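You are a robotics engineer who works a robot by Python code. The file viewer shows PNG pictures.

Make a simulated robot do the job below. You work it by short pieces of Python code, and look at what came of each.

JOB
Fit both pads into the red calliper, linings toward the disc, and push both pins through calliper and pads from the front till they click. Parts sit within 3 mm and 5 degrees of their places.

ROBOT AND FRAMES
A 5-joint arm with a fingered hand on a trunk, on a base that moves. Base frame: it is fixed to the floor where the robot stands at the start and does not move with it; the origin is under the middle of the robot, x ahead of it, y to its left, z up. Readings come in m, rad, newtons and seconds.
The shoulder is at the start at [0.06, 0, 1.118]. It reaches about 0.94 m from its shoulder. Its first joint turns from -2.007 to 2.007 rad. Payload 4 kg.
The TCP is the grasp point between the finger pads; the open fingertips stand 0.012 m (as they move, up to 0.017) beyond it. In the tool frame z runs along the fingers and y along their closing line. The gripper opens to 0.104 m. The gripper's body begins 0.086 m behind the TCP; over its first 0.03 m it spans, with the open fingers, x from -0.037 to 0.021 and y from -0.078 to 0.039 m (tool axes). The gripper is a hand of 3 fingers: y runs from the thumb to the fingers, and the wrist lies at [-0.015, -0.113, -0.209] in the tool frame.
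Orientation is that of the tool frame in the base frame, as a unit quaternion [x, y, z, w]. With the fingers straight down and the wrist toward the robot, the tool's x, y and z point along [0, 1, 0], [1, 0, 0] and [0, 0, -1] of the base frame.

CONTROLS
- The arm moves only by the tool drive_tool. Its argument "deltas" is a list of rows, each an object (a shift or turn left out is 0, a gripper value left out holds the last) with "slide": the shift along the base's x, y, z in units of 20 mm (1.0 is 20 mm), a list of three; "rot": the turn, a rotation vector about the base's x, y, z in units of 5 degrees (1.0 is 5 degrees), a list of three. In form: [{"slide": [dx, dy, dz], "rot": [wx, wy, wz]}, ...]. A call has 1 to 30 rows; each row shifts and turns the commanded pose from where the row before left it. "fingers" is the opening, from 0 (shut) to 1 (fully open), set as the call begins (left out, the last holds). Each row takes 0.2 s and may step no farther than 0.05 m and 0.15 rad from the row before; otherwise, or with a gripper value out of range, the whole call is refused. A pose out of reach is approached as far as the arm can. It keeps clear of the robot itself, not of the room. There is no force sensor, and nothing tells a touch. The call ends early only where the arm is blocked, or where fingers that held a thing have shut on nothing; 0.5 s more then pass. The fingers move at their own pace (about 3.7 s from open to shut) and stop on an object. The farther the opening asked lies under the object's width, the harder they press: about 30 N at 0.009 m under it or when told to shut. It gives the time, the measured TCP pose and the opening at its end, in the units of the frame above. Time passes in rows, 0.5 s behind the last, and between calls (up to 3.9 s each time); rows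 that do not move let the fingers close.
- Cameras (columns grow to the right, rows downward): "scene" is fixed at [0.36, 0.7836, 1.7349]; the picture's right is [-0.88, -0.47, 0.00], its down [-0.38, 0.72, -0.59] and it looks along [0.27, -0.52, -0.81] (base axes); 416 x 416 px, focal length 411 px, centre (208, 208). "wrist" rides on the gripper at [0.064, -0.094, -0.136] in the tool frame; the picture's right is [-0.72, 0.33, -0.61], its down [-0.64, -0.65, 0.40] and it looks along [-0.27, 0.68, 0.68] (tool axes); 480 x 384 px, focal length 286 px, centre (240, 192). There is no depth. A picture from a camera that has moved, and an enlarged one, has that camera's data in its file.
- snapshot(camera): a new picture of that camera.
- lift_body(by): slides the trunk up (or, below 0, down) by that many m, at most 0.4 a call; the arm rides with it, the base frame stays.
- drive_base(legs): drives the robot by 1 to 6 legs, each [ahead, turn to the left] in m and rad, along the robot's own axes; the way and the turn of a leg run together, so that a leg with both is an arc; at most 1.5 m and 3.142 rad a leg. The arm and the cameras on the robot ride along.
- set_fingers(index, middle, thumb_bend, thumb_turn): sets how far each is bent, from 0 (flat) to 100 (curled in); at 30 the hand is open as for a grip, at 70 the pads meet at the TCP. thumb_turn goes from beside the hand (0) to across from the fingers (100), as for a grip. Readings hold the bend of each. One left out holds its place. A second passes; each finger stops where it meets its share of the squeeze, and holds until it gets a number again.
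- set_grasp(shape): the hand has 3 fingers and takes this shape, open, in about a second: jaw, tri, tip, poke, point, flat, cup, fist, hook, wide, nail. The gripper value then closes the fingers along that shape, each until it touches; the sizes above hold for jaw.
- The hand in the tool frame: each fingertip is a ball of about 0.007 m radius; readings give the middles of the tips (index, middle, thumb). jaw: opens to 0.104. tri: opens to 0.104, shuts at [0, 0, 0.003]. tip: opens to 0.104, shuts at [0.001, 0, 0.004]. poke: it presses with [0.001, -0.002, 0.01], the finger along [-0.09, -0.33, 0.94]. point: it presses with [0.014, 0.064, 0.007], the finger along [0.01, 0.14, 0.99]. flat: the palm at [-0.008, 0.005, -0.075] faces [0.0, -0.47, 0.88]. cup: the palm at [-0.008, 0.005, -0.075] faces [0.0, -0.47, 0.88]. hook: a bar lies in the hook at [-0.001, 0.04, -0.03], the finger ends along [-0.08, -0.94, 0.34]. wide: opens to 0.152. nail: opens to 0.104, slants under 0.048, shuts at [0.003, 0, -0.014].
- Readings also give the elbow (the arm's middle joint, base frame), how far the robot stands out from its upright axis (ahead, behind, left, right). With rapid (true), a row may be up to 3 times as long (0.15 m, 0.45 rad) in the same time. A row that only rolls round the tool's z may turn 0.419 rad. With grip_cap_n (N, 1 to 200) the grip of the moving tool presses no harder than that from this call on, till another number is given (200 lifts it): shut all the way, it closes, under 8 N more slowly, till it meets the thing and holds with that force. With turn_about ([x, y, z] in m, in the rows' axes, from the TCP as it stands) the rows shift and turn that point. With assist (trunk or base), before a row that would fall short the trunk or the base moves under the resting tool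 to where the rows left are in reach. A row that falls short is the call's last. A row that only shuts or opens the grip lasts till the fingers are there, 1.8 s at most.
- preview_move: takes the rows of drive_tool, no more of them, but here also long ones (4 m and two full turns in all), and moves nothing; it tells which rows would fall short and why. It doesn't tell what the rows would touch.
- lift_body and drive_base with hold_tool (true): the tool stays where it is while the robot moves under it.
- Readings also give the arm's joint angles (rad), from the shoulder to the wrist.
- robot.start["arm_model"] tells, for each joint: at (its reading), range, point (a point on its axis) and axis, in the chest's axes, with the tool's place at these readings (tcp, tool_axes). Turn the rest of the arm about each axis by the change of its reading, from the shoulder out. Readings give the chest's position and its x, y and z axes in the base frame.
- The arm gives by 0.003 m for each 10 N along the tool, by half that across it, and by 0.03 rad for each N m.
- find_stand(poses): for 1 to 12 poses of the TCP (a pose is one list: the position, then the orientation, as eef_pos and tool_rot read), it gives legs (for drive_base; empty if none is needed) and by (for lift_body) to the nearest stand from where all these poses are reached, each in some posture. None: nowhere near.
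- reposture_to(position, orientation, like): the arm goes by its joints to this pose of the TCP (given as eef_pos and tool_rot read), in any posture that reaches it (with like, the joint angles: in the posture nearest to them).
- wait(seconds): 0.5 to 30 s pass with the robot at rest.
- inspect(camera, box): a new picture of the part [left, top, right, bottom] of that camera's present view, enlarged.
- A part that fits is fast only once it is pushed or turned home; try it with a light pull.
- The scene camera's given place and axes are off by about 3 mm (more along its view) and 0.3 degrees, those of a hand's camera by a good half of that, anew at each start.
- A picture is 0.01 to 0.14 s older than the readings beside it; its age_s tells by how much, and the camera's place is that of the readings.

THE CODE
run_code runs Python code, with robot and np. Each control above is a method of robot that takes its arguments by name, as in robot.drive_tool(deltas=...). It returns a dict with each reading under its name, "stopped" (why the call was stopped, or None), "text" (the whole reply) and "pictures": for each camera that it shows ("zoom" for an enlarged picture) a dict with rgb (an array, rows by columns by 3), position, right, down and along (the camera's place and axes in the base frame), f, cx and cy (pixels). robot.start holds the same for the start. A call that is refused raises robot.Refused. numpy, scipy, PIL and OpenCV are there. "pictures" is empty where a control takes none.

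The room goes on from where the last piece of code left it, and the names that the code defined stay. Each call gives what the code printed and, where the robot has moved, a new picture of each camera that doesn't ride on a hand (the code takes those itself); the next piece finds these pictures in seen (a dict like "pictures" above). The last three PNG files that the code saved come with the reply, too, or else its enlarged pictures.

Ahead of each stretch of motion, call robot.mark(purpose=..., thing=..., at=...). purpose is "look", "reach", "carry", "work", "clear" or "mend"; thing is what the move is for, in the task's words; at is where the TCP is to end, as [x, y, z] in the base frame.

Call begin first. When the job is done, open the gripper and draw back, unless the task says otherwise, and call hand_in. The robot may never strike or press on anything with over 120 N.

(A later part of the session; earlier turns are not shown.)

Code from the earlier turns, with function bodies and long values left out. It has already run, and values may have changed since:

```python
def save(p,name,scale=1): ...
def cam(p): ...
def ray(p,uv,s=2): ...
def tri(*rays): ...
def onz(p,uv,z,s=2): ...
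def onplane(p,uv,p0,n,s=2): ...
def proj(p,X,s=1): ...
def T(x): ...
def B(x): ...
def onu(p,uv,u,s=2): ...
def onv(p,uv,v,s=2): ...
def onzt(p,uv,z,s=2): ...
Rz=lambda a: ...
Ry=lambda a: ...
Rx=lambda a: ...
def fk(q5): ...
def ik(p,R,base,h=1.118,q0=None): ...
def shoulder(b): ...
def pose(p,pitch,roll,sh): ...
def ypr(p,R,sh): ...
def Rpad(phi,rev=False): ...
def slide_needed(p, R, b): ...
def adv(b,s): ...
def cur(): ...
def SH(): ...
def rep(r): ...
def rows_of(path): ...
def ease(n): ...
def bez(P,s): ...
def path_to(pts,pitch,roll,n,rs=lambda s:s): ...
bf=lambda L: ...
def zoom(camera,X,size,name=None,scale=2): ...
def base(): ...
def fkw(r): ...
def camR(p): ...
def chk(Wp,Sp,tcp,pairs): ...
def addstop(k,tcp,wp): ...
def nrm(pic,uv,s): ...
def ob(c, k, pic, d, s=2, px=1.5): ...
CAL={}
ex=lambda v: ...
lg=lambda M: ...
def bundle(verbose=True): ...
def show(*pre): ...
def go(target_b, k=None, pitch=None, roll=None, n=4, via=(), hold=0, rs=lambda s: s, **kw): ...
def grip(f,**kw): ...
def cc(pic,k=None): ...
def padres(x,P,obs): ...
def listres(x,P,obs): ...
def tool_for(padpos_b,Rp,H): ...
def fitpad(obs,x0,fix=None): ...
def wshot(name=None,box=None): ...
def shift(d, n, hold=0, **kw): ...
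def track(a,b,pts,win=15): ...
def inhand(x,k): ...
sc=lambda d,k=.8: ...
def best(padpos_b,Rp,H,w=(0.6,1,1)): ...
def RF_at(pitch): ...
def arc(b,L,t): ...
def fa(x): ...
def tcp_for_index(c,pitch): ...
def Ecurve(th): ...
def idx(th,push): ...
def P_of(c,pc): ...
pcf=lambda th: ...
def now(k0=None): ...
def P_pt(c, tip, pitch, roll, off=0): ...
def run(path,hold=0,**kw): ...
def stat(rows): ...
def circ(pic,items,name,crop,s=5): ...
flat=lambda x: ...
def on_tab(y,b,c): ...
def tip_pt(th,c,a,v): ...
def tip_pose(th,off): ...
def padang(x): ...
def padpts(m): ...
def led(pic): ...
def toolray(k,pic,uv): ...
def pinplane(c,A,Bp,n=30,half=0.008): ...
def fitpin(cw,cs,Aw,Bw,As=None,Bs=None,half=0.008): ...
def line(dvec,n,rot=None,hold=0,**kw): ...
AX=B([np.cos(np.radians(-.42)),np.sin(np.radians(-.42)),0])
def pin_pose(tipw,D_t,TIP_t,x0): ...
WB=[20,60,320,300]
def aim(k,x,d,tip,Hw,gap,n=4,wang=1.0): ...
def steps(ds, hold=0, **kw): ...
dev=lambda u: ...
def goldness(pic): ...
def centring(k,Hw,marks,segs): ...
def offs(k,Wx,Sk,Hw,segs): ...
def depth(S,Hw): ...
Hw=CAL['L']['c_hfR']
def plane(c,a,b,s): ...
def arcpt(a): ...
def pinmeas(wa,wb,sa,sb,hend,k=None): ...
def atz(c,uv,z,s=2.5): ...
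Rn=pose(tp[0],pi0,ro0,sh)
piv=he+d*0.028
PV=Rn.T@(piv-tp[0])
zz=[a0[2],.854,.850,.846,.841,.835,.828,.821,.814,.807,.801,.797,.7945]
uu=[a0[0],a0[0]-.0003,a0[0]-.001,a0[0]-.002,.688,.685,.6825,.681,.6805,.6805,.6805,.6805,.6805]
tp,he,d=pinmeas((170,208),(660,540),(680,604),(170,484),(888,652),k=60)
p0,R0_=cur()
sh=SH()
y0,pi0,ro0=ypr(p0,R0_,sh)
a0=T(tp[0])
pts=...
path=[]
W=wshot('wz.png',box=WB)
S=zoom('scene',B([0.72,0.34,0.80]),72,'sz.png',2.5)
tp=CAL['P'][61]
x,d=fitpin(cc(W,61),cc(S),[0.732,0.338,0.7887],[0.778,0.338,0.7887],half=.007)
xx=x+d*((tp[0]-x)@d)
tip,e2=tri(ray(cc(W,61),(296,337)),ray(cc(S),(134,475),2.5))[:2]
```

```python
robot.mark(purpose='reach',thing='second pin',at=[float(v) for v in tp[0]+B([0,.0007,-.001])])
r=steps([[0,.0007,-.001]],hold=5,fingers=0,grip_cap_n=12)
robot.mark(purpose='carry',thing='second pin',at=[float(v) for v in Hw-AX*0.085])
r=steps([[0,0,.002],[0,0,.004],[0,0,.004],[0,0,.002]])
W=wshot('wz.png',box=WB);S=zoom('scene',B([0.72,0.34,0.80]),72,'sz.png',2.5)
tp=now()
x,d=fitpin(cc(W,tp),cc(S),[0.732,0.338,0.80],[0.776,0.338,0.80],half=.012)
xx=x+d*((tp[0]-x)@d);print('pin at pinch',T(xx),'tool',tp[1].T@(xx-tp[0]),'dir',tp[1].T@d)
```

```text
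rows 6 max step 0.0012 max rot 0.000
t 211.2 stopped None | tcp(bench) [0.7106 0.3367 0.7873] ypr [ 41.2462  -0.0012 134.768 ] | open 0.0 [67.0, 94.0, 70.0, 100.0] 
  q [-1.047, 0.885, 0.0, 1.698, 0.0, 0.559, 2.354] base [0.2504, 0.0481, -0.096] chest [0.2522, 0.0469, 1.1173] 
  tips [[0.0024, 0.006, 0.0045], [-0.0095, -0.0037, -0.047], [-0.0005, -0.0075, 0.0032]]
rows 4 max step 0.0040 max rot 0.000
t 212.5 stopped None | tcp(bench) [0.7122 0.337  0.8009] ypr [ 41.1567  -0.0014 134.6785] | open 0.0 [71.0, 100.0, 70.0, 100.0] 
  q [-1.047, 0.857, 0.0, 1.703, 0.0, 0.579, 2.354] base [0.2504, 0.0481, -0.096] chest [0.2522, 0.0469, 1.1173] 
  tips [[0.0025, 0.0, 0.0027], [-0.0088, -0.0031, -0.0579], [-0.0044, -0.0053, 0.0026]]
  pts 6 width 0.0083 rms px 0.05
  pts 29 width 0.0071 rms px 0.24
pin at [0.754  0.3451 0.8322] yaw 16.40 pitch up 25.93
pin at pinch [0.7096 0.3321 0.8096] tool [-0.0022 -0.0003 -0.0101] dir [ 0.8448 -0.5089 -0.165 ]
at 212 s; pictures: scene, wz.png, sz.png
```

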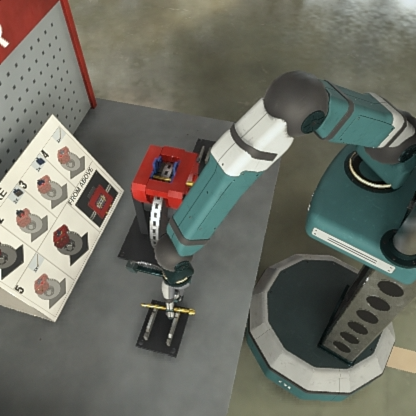

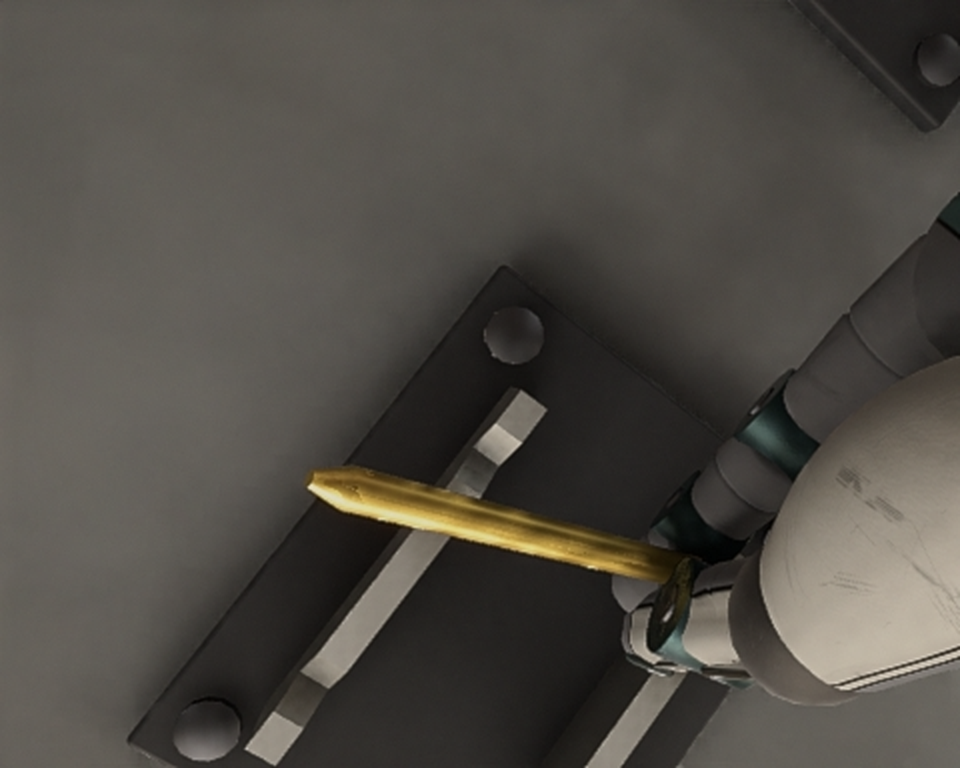

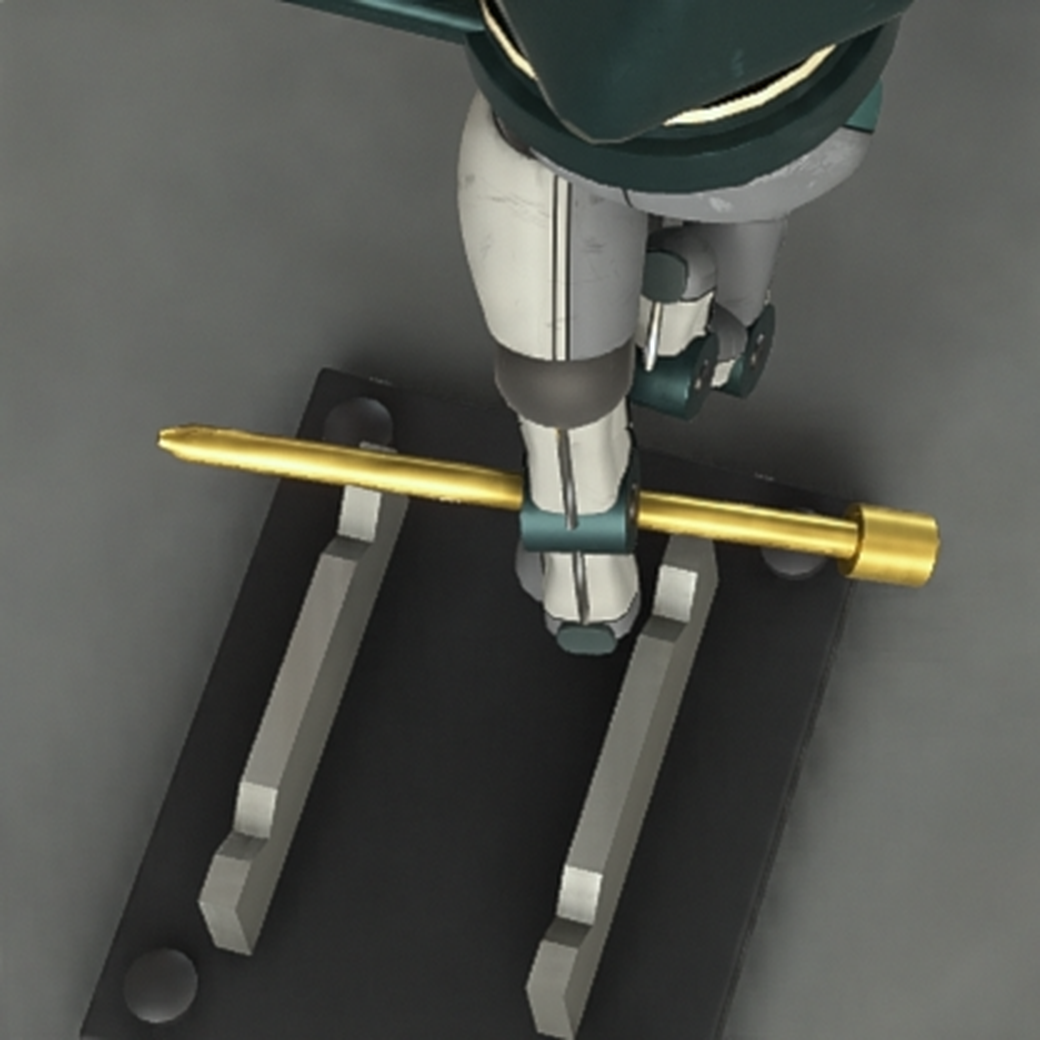

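```python
import linecache
addstop(62,W['tcp'],W);ob('w',62,W,{'p_bolt':(514,335),'p_r1':(515,387),'p_r2':(547,409)},px=1.5);bundle()
tp,he,d=pinmeas((350,492),(650,565),(840,536),(200,446),(925,549),k=62)
tp=CAL['P'][62]
p0,R0_=cur();sh=SH();y0,pi0,ro0=ypr(p0,R0_,sh);Rn=pose(tp[0],pi0,ro0,sh)
dl=tp[1].T@d;hl=tp[1].T@(he-tp[0]);sp=(-0.001-hl[0])/dl[0];piv=he+d*sp;PV=Rn.T@(piv-tp[0]);a0=T(piv);Dn=Rn.T@d;print(sp,a0,PV)
yaw0=np.arctan2(T(d)[1],T(d)[0])
way=[(a0,1),(a0+[.002,.001,.001],.85),([.717,.3355,.812],.5),([.722,.3378,.8115],.15),([.724,.3385,.808],0),([.724,.3385,.803],0),([.724,.3385,.799],0),([.724,.3385,.795],0),([.724,.3385,.7915],0),([.724,.3385,.7895],0)]
path=[]
for a,f in way:
    ro=ro0
    for _ in range(5):
        q,Rq=P_pt(np.array(a),PV,pi0,ro);dd=T(Rq@Dn);ro+=np.arctan2(dd[1],dd[0])-yaw0*f
    path.append((q,Rq))
print(np.degrees(ro-ro0),T(path[-1][0]))
robot.mark(purpose='mend',thing='second pin',at=[float(v) for v in path[-1][0]])
r=run(path)
W=wshot('wz.png',box=WB);S=zoom('scene',B([0.73,0.34,0.80]),72,'sz.png',2.5)
```

```text
cost 158.13483300015275 scene [ 0.0003 -0.0038 -0.0019] [ 0.0005 -0.0723 -0.1986] mount [-0.004  -0.0011  0.0018] [ 0.1467  0.0651 -0.053 ]
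dir [0.871  0.2551 0.4199] head end [0.6576 0.3171 0.7854] [0.0001 0.0001] tip [0.7726 0.3508 0.8408] tool dir [ 0.853  -0.4998 -0.1501]
0 [-0.053   0.0288 -0.0017]
0.014 [-0.0411  0.0218 -0.0038]
0.02 [-0.036   0.0188 -0.0047]
0.025 [-0.0317  0.0163 -0.0054]
0.03 [-0.0275  0.0138 -0.0062]
0.04 [-0.0189  0.0088 -0.0077]
0.060164053494312746 [0.71   0.3324 0.8107] [-0.001  -0.0015 -0.0104]
16.83103045132946 [0.7267 0.343  0.7803]
rows 9 max step 0.0059 max rot 0.100
t 214.6 stopped None | tcp(bench) [0.7266 0.344  0.7803] ypr [ 41.9052  -0.0889 151.4199] | open 0.0 [71.0, 100.0, 70.0, 100.0] 
  q [-1.058, 0.929, 0.0, 1.634, 0.0, 0.581, 2.644] base [0.2504, 0.0481, -0.096] chest [0.2521, 0.0469, 1.1173] 
  tips [[0.0025, 0.0, 0.0027], [-0.0087, -0.0021, -0.0589], [-0.0044, -0.0053, 0.0026]]
at 215 s; pictures: scene, wz.png, sz.png
```

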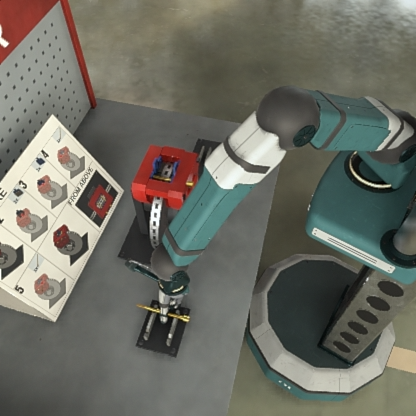

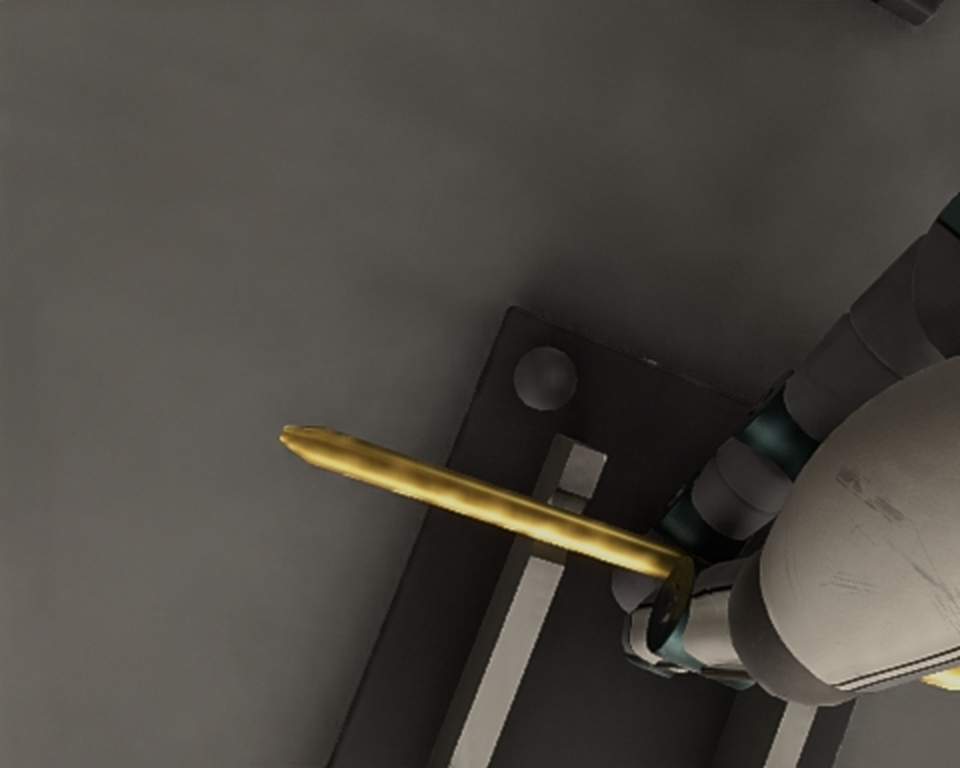

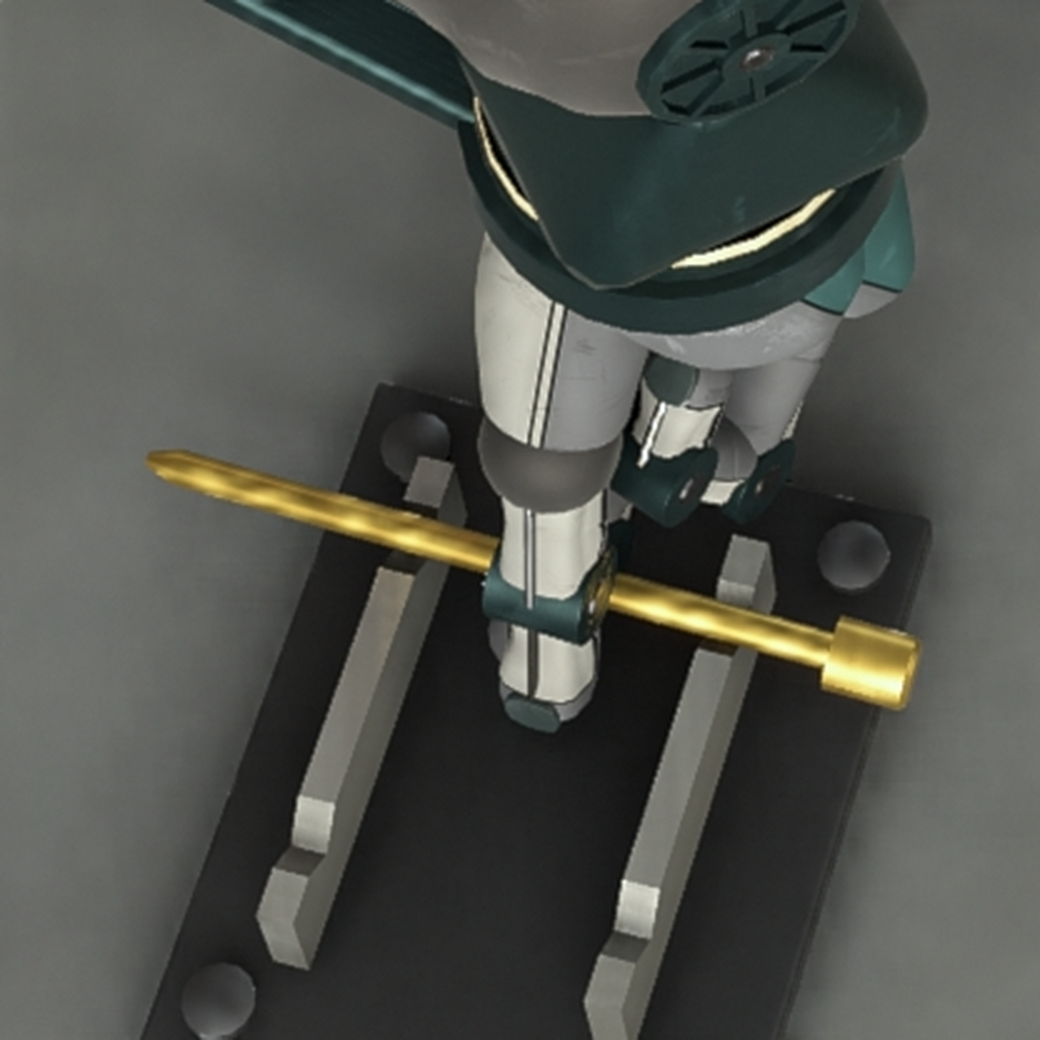

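```python
addstop(63,W['tcp'],W);ob('w',63,W,{'p_bolt':(546,378),'p_r1':(577,443),'p_r2':(607,455)},px=1.5);bundle()
tp,he,d=pinmeas((320,444),(660,560),(820,645),(190,469),(908,674),k=63)
tp=CAL['P'][63];print(T(tp[0]))
p0,R0_=cur();sh=SH();y0,pi0,ro0=ypr(p0,R0_,sh);a0=T(tp[0]);zt=T(tp[1][:,2]);goal=np.array([0.718,0.3372,0.7914])
a3=a0-zt*.010
pts=[a0,a0,a0-zt*.0015,a0-zt*.0055,a3,a3+(goal-a3)*.5,a3+(goal-a3)*.85,goal];fs=[0,0,0,.05,.25,.6,.9,1]
path=[]
for a,f in zip(pts,fs):
    p_=B(np.array(a));hd=ro0-y0-np.radians(16.5)*f;ro=ro0
    for _ in range(4): ro=ypr(p_,pose(p_,pi0,ro,sh),sh)[0]+hd
    path.append((p_,pose(p_,pi0,ro,sh)))
robot.mark(purpose='mend',thing='second pin',at=[float(v) for v in path[-1][0]])
r=run(path,fingers=0.135)
W=wshot('wz.png',box=WB);S=zoom('scene',B([0.73,0.34,0.80]),72,'sz.png',2.5);Wf=zoom('wrist',cur()[0],64,'wt.png')
```

```text
cost 163.0539731434458 scene [ 0.0003 -0.0037 -0.0019] [ 0.0007 -0.0726 -0.1996] mount [-0.004  -0.0011  0.0018] [ 0.1458  0.0615 -0.0553]
 outlier ('w', 62, 'p_r1') [2.9168 1.2957]
dir [ 0.9986 -0.0121  0.0505] head end [0.6641 0.3391 0.788 ] [0.0003 0.0003] tip [0.7959 0.3375 0.7947] tool dir [ 0.9453 -0.288   0.153 ]
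0 [-0.0572  0.0153 -0.0212]
0.014 [-0.044   0.0113 -0.0191]
0.02 [-0.0383  0.0096 -0.0182]
0.025 [-0.0336  0.0081 -0.0174]
0.03 [-0.0288  0.0067 -0.0166]
0.04 [-0.0194  0.0038 -0.0151]
[0.7265 0.3435 0.7803]
rows 7 max step 0.0045 max rot 0.101
t 217.3 stopped None | tcp(bench) [0.717  0.337  0.7922] ypr [ 40.8843  -0.0954 134.0751] | open 0.0155 [59.0, 93.0, 64.0, 100.0] 
  q [-1.037, 0.888, 0.0, 1.676, 0.0, 0.579, 2.339] base [0.2504, 0.0481, -0.096] chest [0.2521, 0.0467, 1.1173] 
  tips [[0.0001, 0.0195, 0.0048], [-0.0091, -0.0041, -0.047], [-0.0004, -0.0152, 0.0031]]
at 217 s; pictures: scene, wz.png, sz.png, wt.png
```

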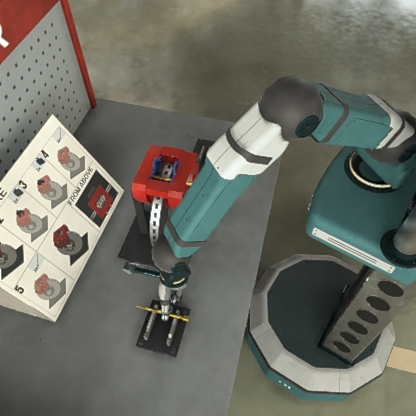

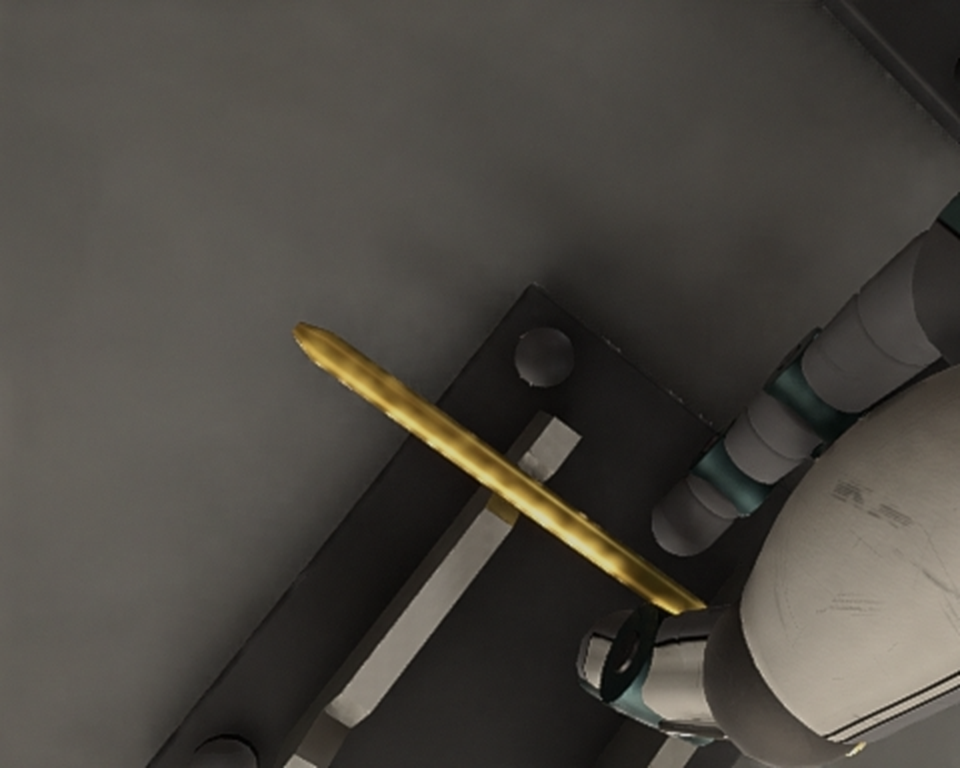

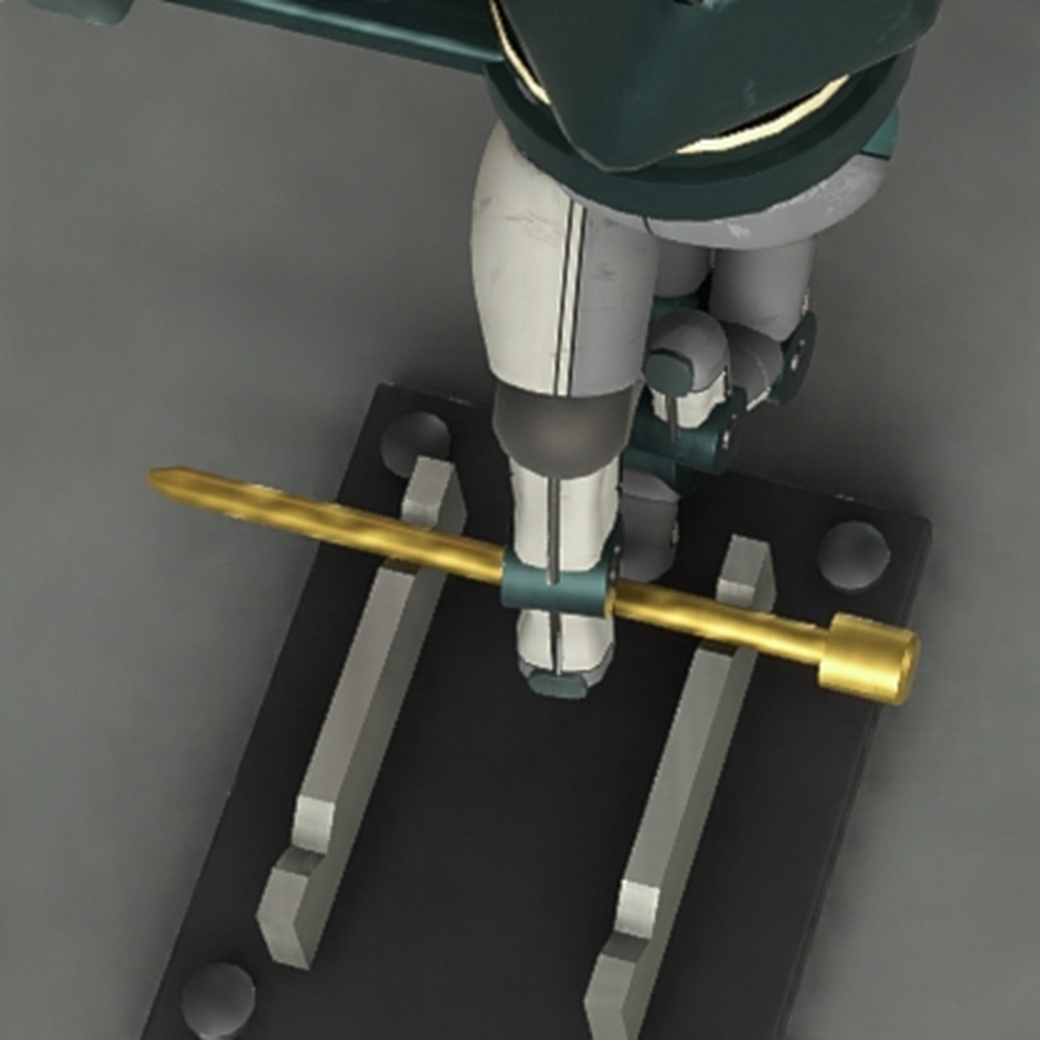

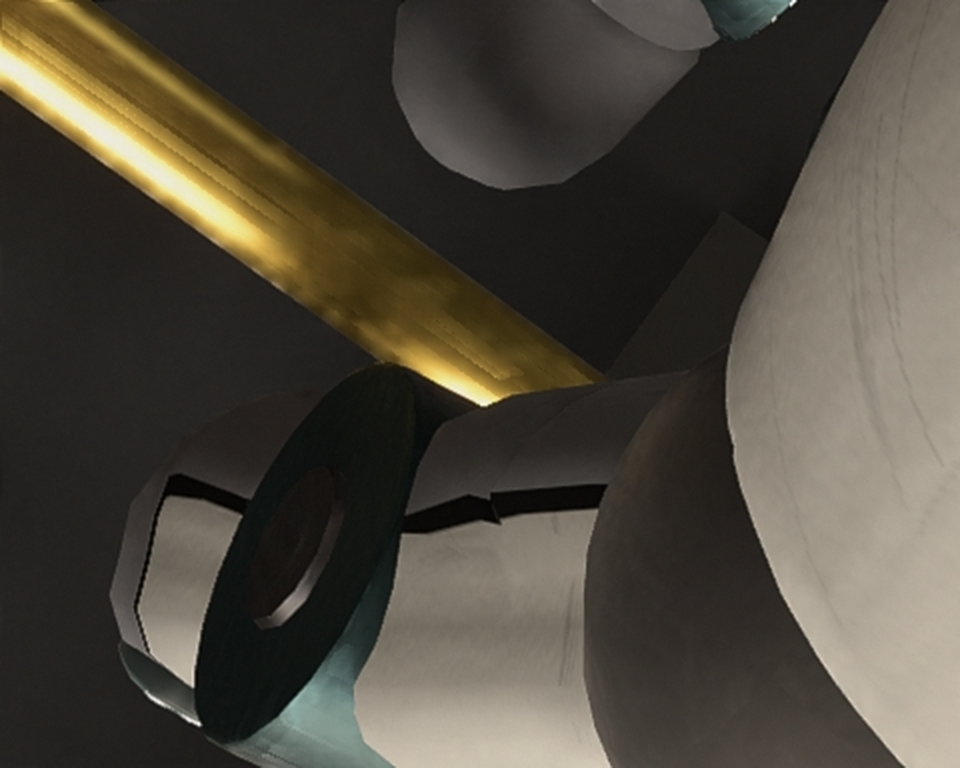

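```python
addstop(64,W['tcp'],W);ob('w',64,W,{'p_bolt':(544,356),'p_r1':(555,415),'p_r2':(582,437)},px=1.5);bundle()
tp=CAL['P'][64];print(T(tp[0]))
x,d=fitpin(cc(W,64),cc(S),[0.738,0.338,0.7882],[0.785,0.338,0.7882],half=.007)
xx=x+d*((tp[0]-x)@d);print('pin at pinch',T(xx),'tool',tp[1].T@(xx-tp[0]),'dir',tp[1].T@d)
tip,e2=tri(ray(cc(W,64),(295,327)),ray(cc(S),(150,477),2.5))[:2];print('tip',T(tip),e2)
_=pinmeas((330,352),(680,603),(815,643),(190,483),(908,668),k=64)
```

```text
cost 166.55526238244755 scene [ 0.0003 -0.0038 -0.0019] [-0.0002 -0.0718 -0.199 ] mount [-0.004  -0.0011  0.0018] [ 0.1466  0.0609 -0.0553]
 outlier ('w', 62, 'p_r1') [3.0151 1.2537]
[0.718  0.3369 0.7912]
  pts 21 width 0.0070 rms px 0.16
  pts 26 width 0.0066 rms px 0.16
pin at [0.7615 0.3383 0.7884] yaw -0.41 pitch up 0.37
pin at pinch [0.718  0.3386 0.7881] tool [-0.0001  0.0005  0.0035] dir [ 0.9988 -0.0435  0.0231]
tip [0.7966 0.338  0.788 ] [0.0001 0.0001]
dir [ 0.9999 -0.0029  0.0142] head end [0.6644 0.3384 0.788 ] [0.0001 0.0001] tip [0.7964 0.338  0.7899] tool dir [ 0.9985 -0.0507  0.0203]
0 [-0.0533  0.0032  0.0016]
0.014 [-0.0393  0.0025  0.0019]
0.02 [-0.0333  0.0022  0.002 ]
0.025 [-0.0283  0.0019  0.0021]
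0.03 [-0.0233  0.0017  0.0022]
0.04 [-0.0134  0.0012  0.0024]
at 217 s; pictures: none, as the robot has not moved
```

```python
robot.mark(purpose='reach',thing='second pin',at=[float(v) for v in tp[0]])
r=grip(0,grip_cap_n=8)
W=wshot('wz.png',box=WB);S=zoom('scene',B([0.73,0.34,0.80]),72,'sz.png',2.5);Wf=zoom('wrist',cur()[0],64,'wt.png')
x,d=fitpin(cc(W,64),cc(S),[0.738,0.338,0.789],[0.785,0.338,0.789],half=.010)
xx=x+d*((tp[0]-x)@d);print('pin at pinch',T(xx),'tool',tp[1].T@(xx-tp[0]),'dir',tp[1].T@d)
```

```text
t 218.8 stopped None | tcp(bench) [0.7169 0.3371 0.7901] ypr [ 40.89    -0.1193 134.1891] | open 0.0031 [70.0, 97.0, 68.0, 100.0] 
  q [-1.037, 0.89, 0.0, 1.674, 0.0, 0.578, 2.339] base [0.2504, 0.0481, -0.094] chest [0.2522, 0.0469, 1.1173] 
  tips [[0.0006, 0.0059, 0.0044], [-0.0084, -0.003, -0.053], [-0.0004, -0.0092, 0.0027]]
  pts 19 width 0.0073 rms px 0.40
  pts 21 width 0.0066 rms px 0.13
pin at [0.7615 0.3395 0.7908] yaw 0.27 pitch up 2.15
pin at pinch [0.7181 0.3393 0.7892] tool [-0.0001 -0.0007  0.0031] dir [ 0.9974 -0.0717  0.0052]
at 219 s; pictures: scene, wz.png, sz.png, wt.png
```

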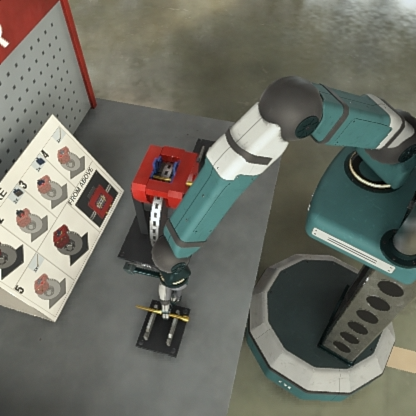

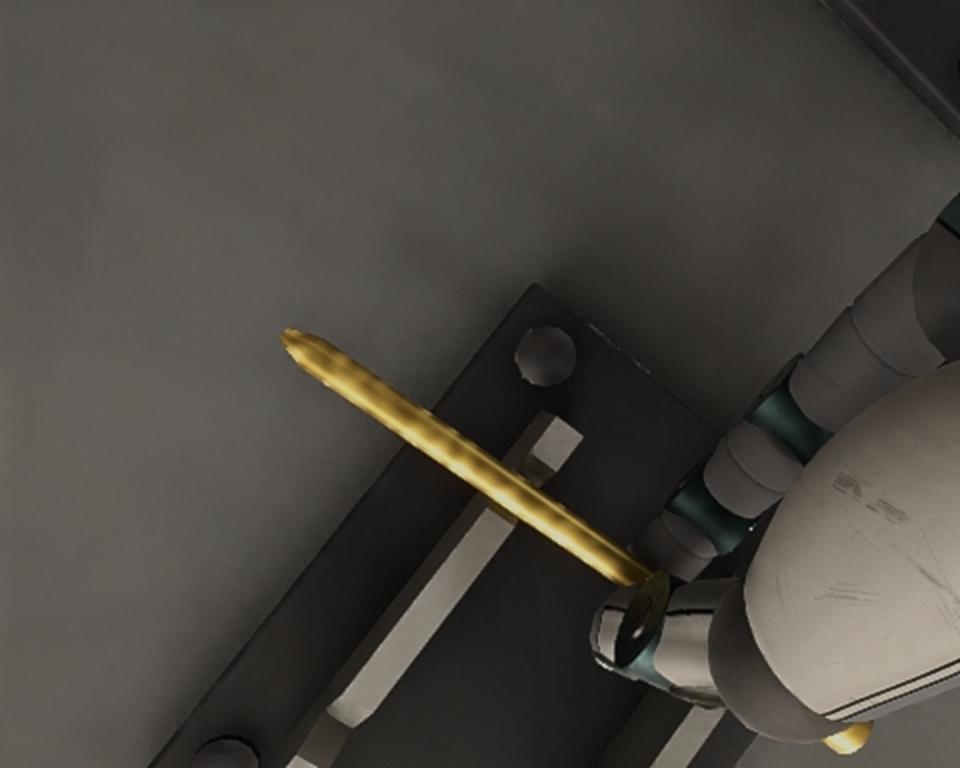

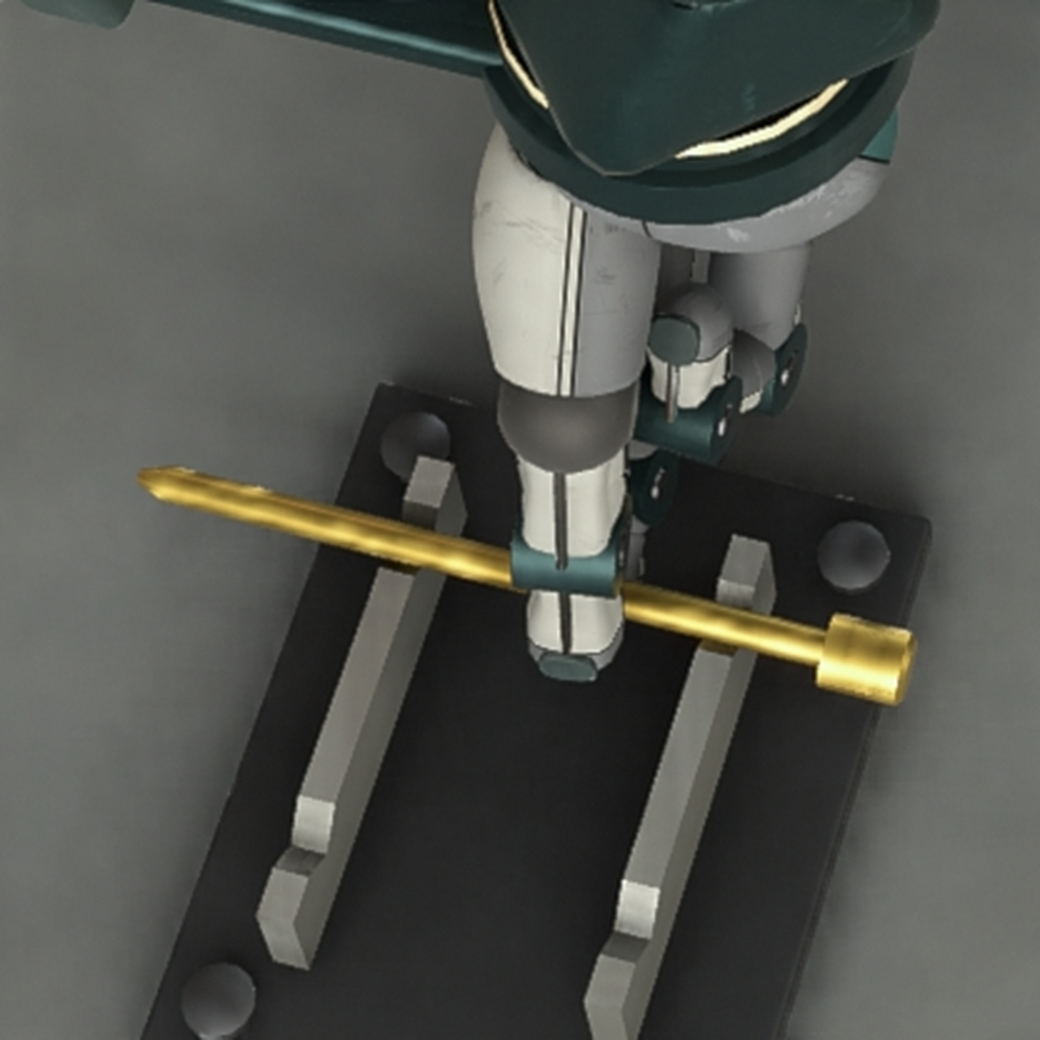

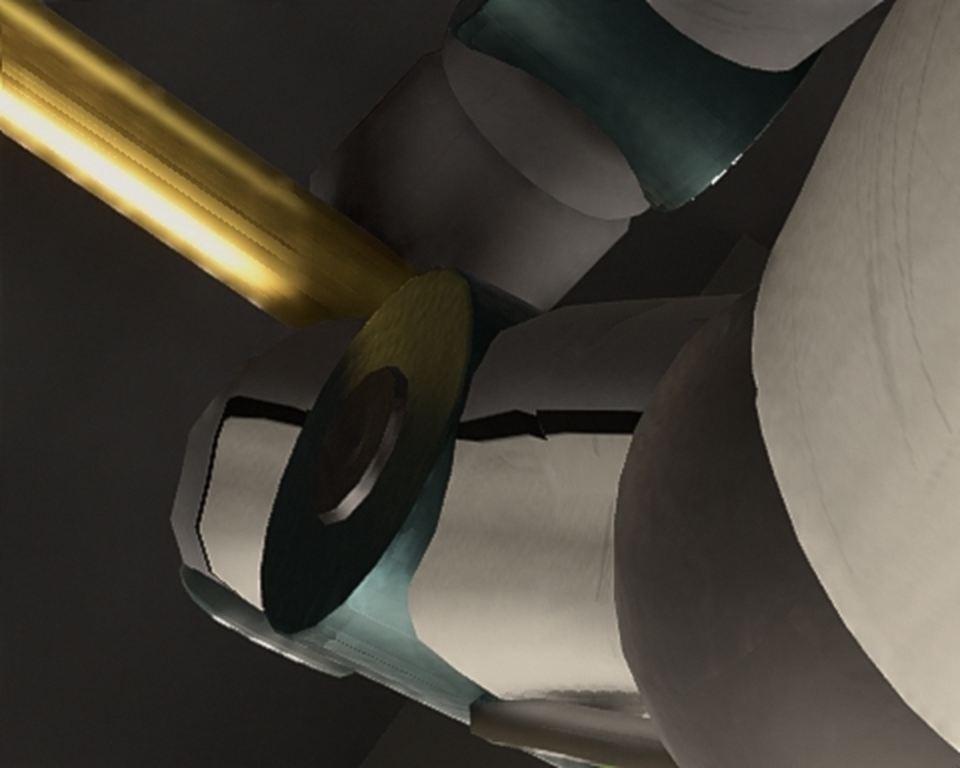

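```python
robot.mark(purpose='carry',thing='second pin',at=[float(v) for v in Hw-AX*0.09])
r=steps([[0,0,.002],[0,0,.004],[0,0,.004],[0,0,.002]])
W=wshot('wz.png',box=WB);S=zoom('scene',B([0.73,0.34,0.80]),72,'sz.png',2.5)
tp=now()
x,d=fitpin(cc(W,tp),cc(S),[0.738,0.339,0.801],[0.783,0.34,0.802],half=.012)
xx=x+d*((tp[0]-x)@d);print('pin at pinch',T(xx),'tool',tp[1].T@(xx-tp[0]),'dir',tp[1].T@d)
```

```text
rows 4 max step 0.0040 max rot 0.000
t 219.9 stopped None | tcp(bench) [0.7189 0.3374 0.8036] ypr [ 40.6966   0.045  134.002 ] | open 0.003 [70.0, 100.0, 68.0, 100.0] 
  q [-1.037, 0.862, 0.0, 1.682, 0.0, 0.597, 2.339] base [0.2504, 0.0481, -0.096] chest [0.2521, 0.0469, 1.1173] 
  tips [[0.0006, 0.0059, 0.0044], [-0.0085, -0.0023, -0.0581], [-0.0004, -0.0092, 0.0027]]
  pts 27 width 0.0070 rms px 0.15
  pts 22 width 0.0062 rms px 0.12
pin at [0.7605 0.3396 0.8039] yaw 0.31 pitch up 2.41
pin at pinch [0.7182 0.3394 0.8021] tool [-0.0001 -0.001   0.0022] dir [ 0.9971 -0.0759  0.0042]
at 220 s; pictures: scene, wz.png, sz.png
```

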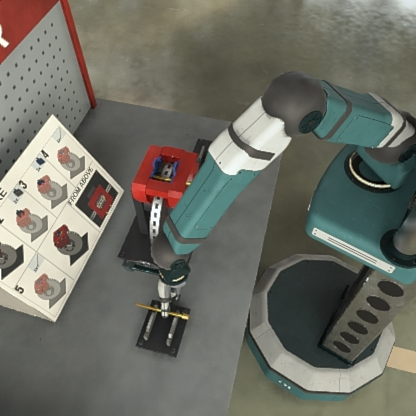

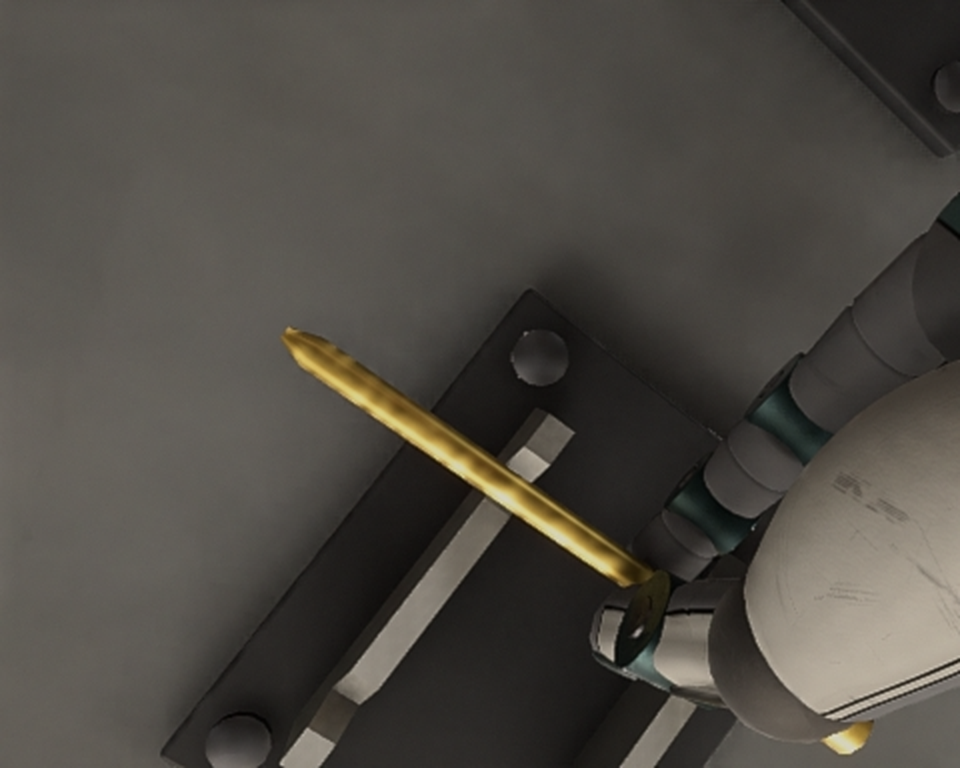

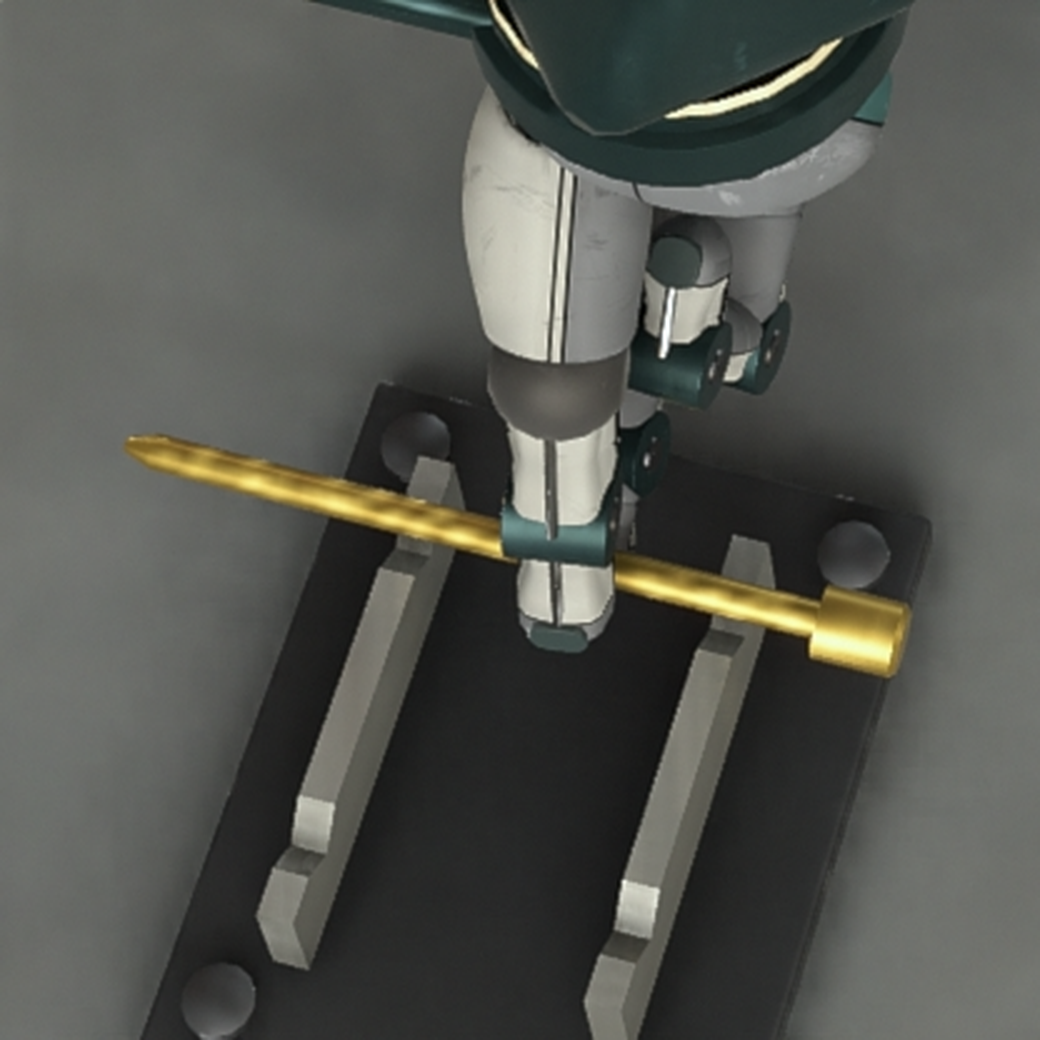

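```python
D_t=tp[1].T@d;TIP_t=tp[1].T@(xx+d*0.0787-tp[0])
q,Rq,pi,ro=pin_pose(Hw-AX*0.012,D_t,TIP_t,[0,2.0])
qe=q+cur()[0]-tp[0]
path=path_to([B([0.705,0.31,0.87]),B([0.615,0.28,1.0]),B([0.60,0.15,1.025]),B([0.598,0.07,1.02]),qe],pi,ro,20)
for p_,R_ in path[::2]:print(T(p_),T(p_+R_@TIP_t))
robot.mark(purpose='carry',thing='second pin',at=[float(v) for v in qe])
r=run(path)
W=wshot('wz.png',box=WB);S=zoom('scene',B([0.675,0.0704,1.02]),72,'sz.png',2.5);Wt=zoom('wrist',Hw-AX*.005,64,'wt.png')
```

```text
tcp [0.63   0.0688 1.0195] pitch,roll [ -2.4867 106.5778]
[0.7189 0.3374 0.8036] [0.7976 0.34   0.8058]
[0.7166 0.3337 0.8129] [0.7952 0.3371 0.8151]
[0.7045 0.3215 0.8444] [0.783  0.3274 0.8463]
[0.6775 0.2951 0.8977] [0.7556 0.305  0.8993]
[0.6483 0.2556 0.9479] [0.726  0.2681 0.949 ]
[0.6255 0.2065 0.9851] [0.7033 0.2186 0.9858]
[0.6123 0.1543 1.0077] [0.6906 0.163  1.008 ]
[0.6098 0.108  1.0179] [0.6884 0.1118 1.0176]
[0.6171 0.0781 1.0201] [0.6958 0.0789 1.0194]
[0.6267 0.0697 1.02  ] [0.7054 0.0707 1.0189]
[0.6308 0.069  1.0199] [0.7095 0.0706 1.0188]
rows 20 max step 0.0355 max rot 0.032
t 224.1 stopped None | tcp(bench) [0.6293 0.0693 1.0187] ypr [ 12.6591  -2.3642 106.6779] | open 0.003 [70.0, 100.0, 68.0, 100.0] 
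  q [-0.545, -0.042, 0.0, 2.325, 0.0, 0.899, 1.861] base [0.2504, 0.0481, -0.096] chest [0.2523, 0.0468, 1.1173] 
  tips [[0.0006, 0.0059, 0.0044], [-0.0085, -0.0023, -0.0581], [-0.0004, -0.0092, 0.0027]]
at 224 s; pictures: scene, wz.png, sz.png, wt.png
```

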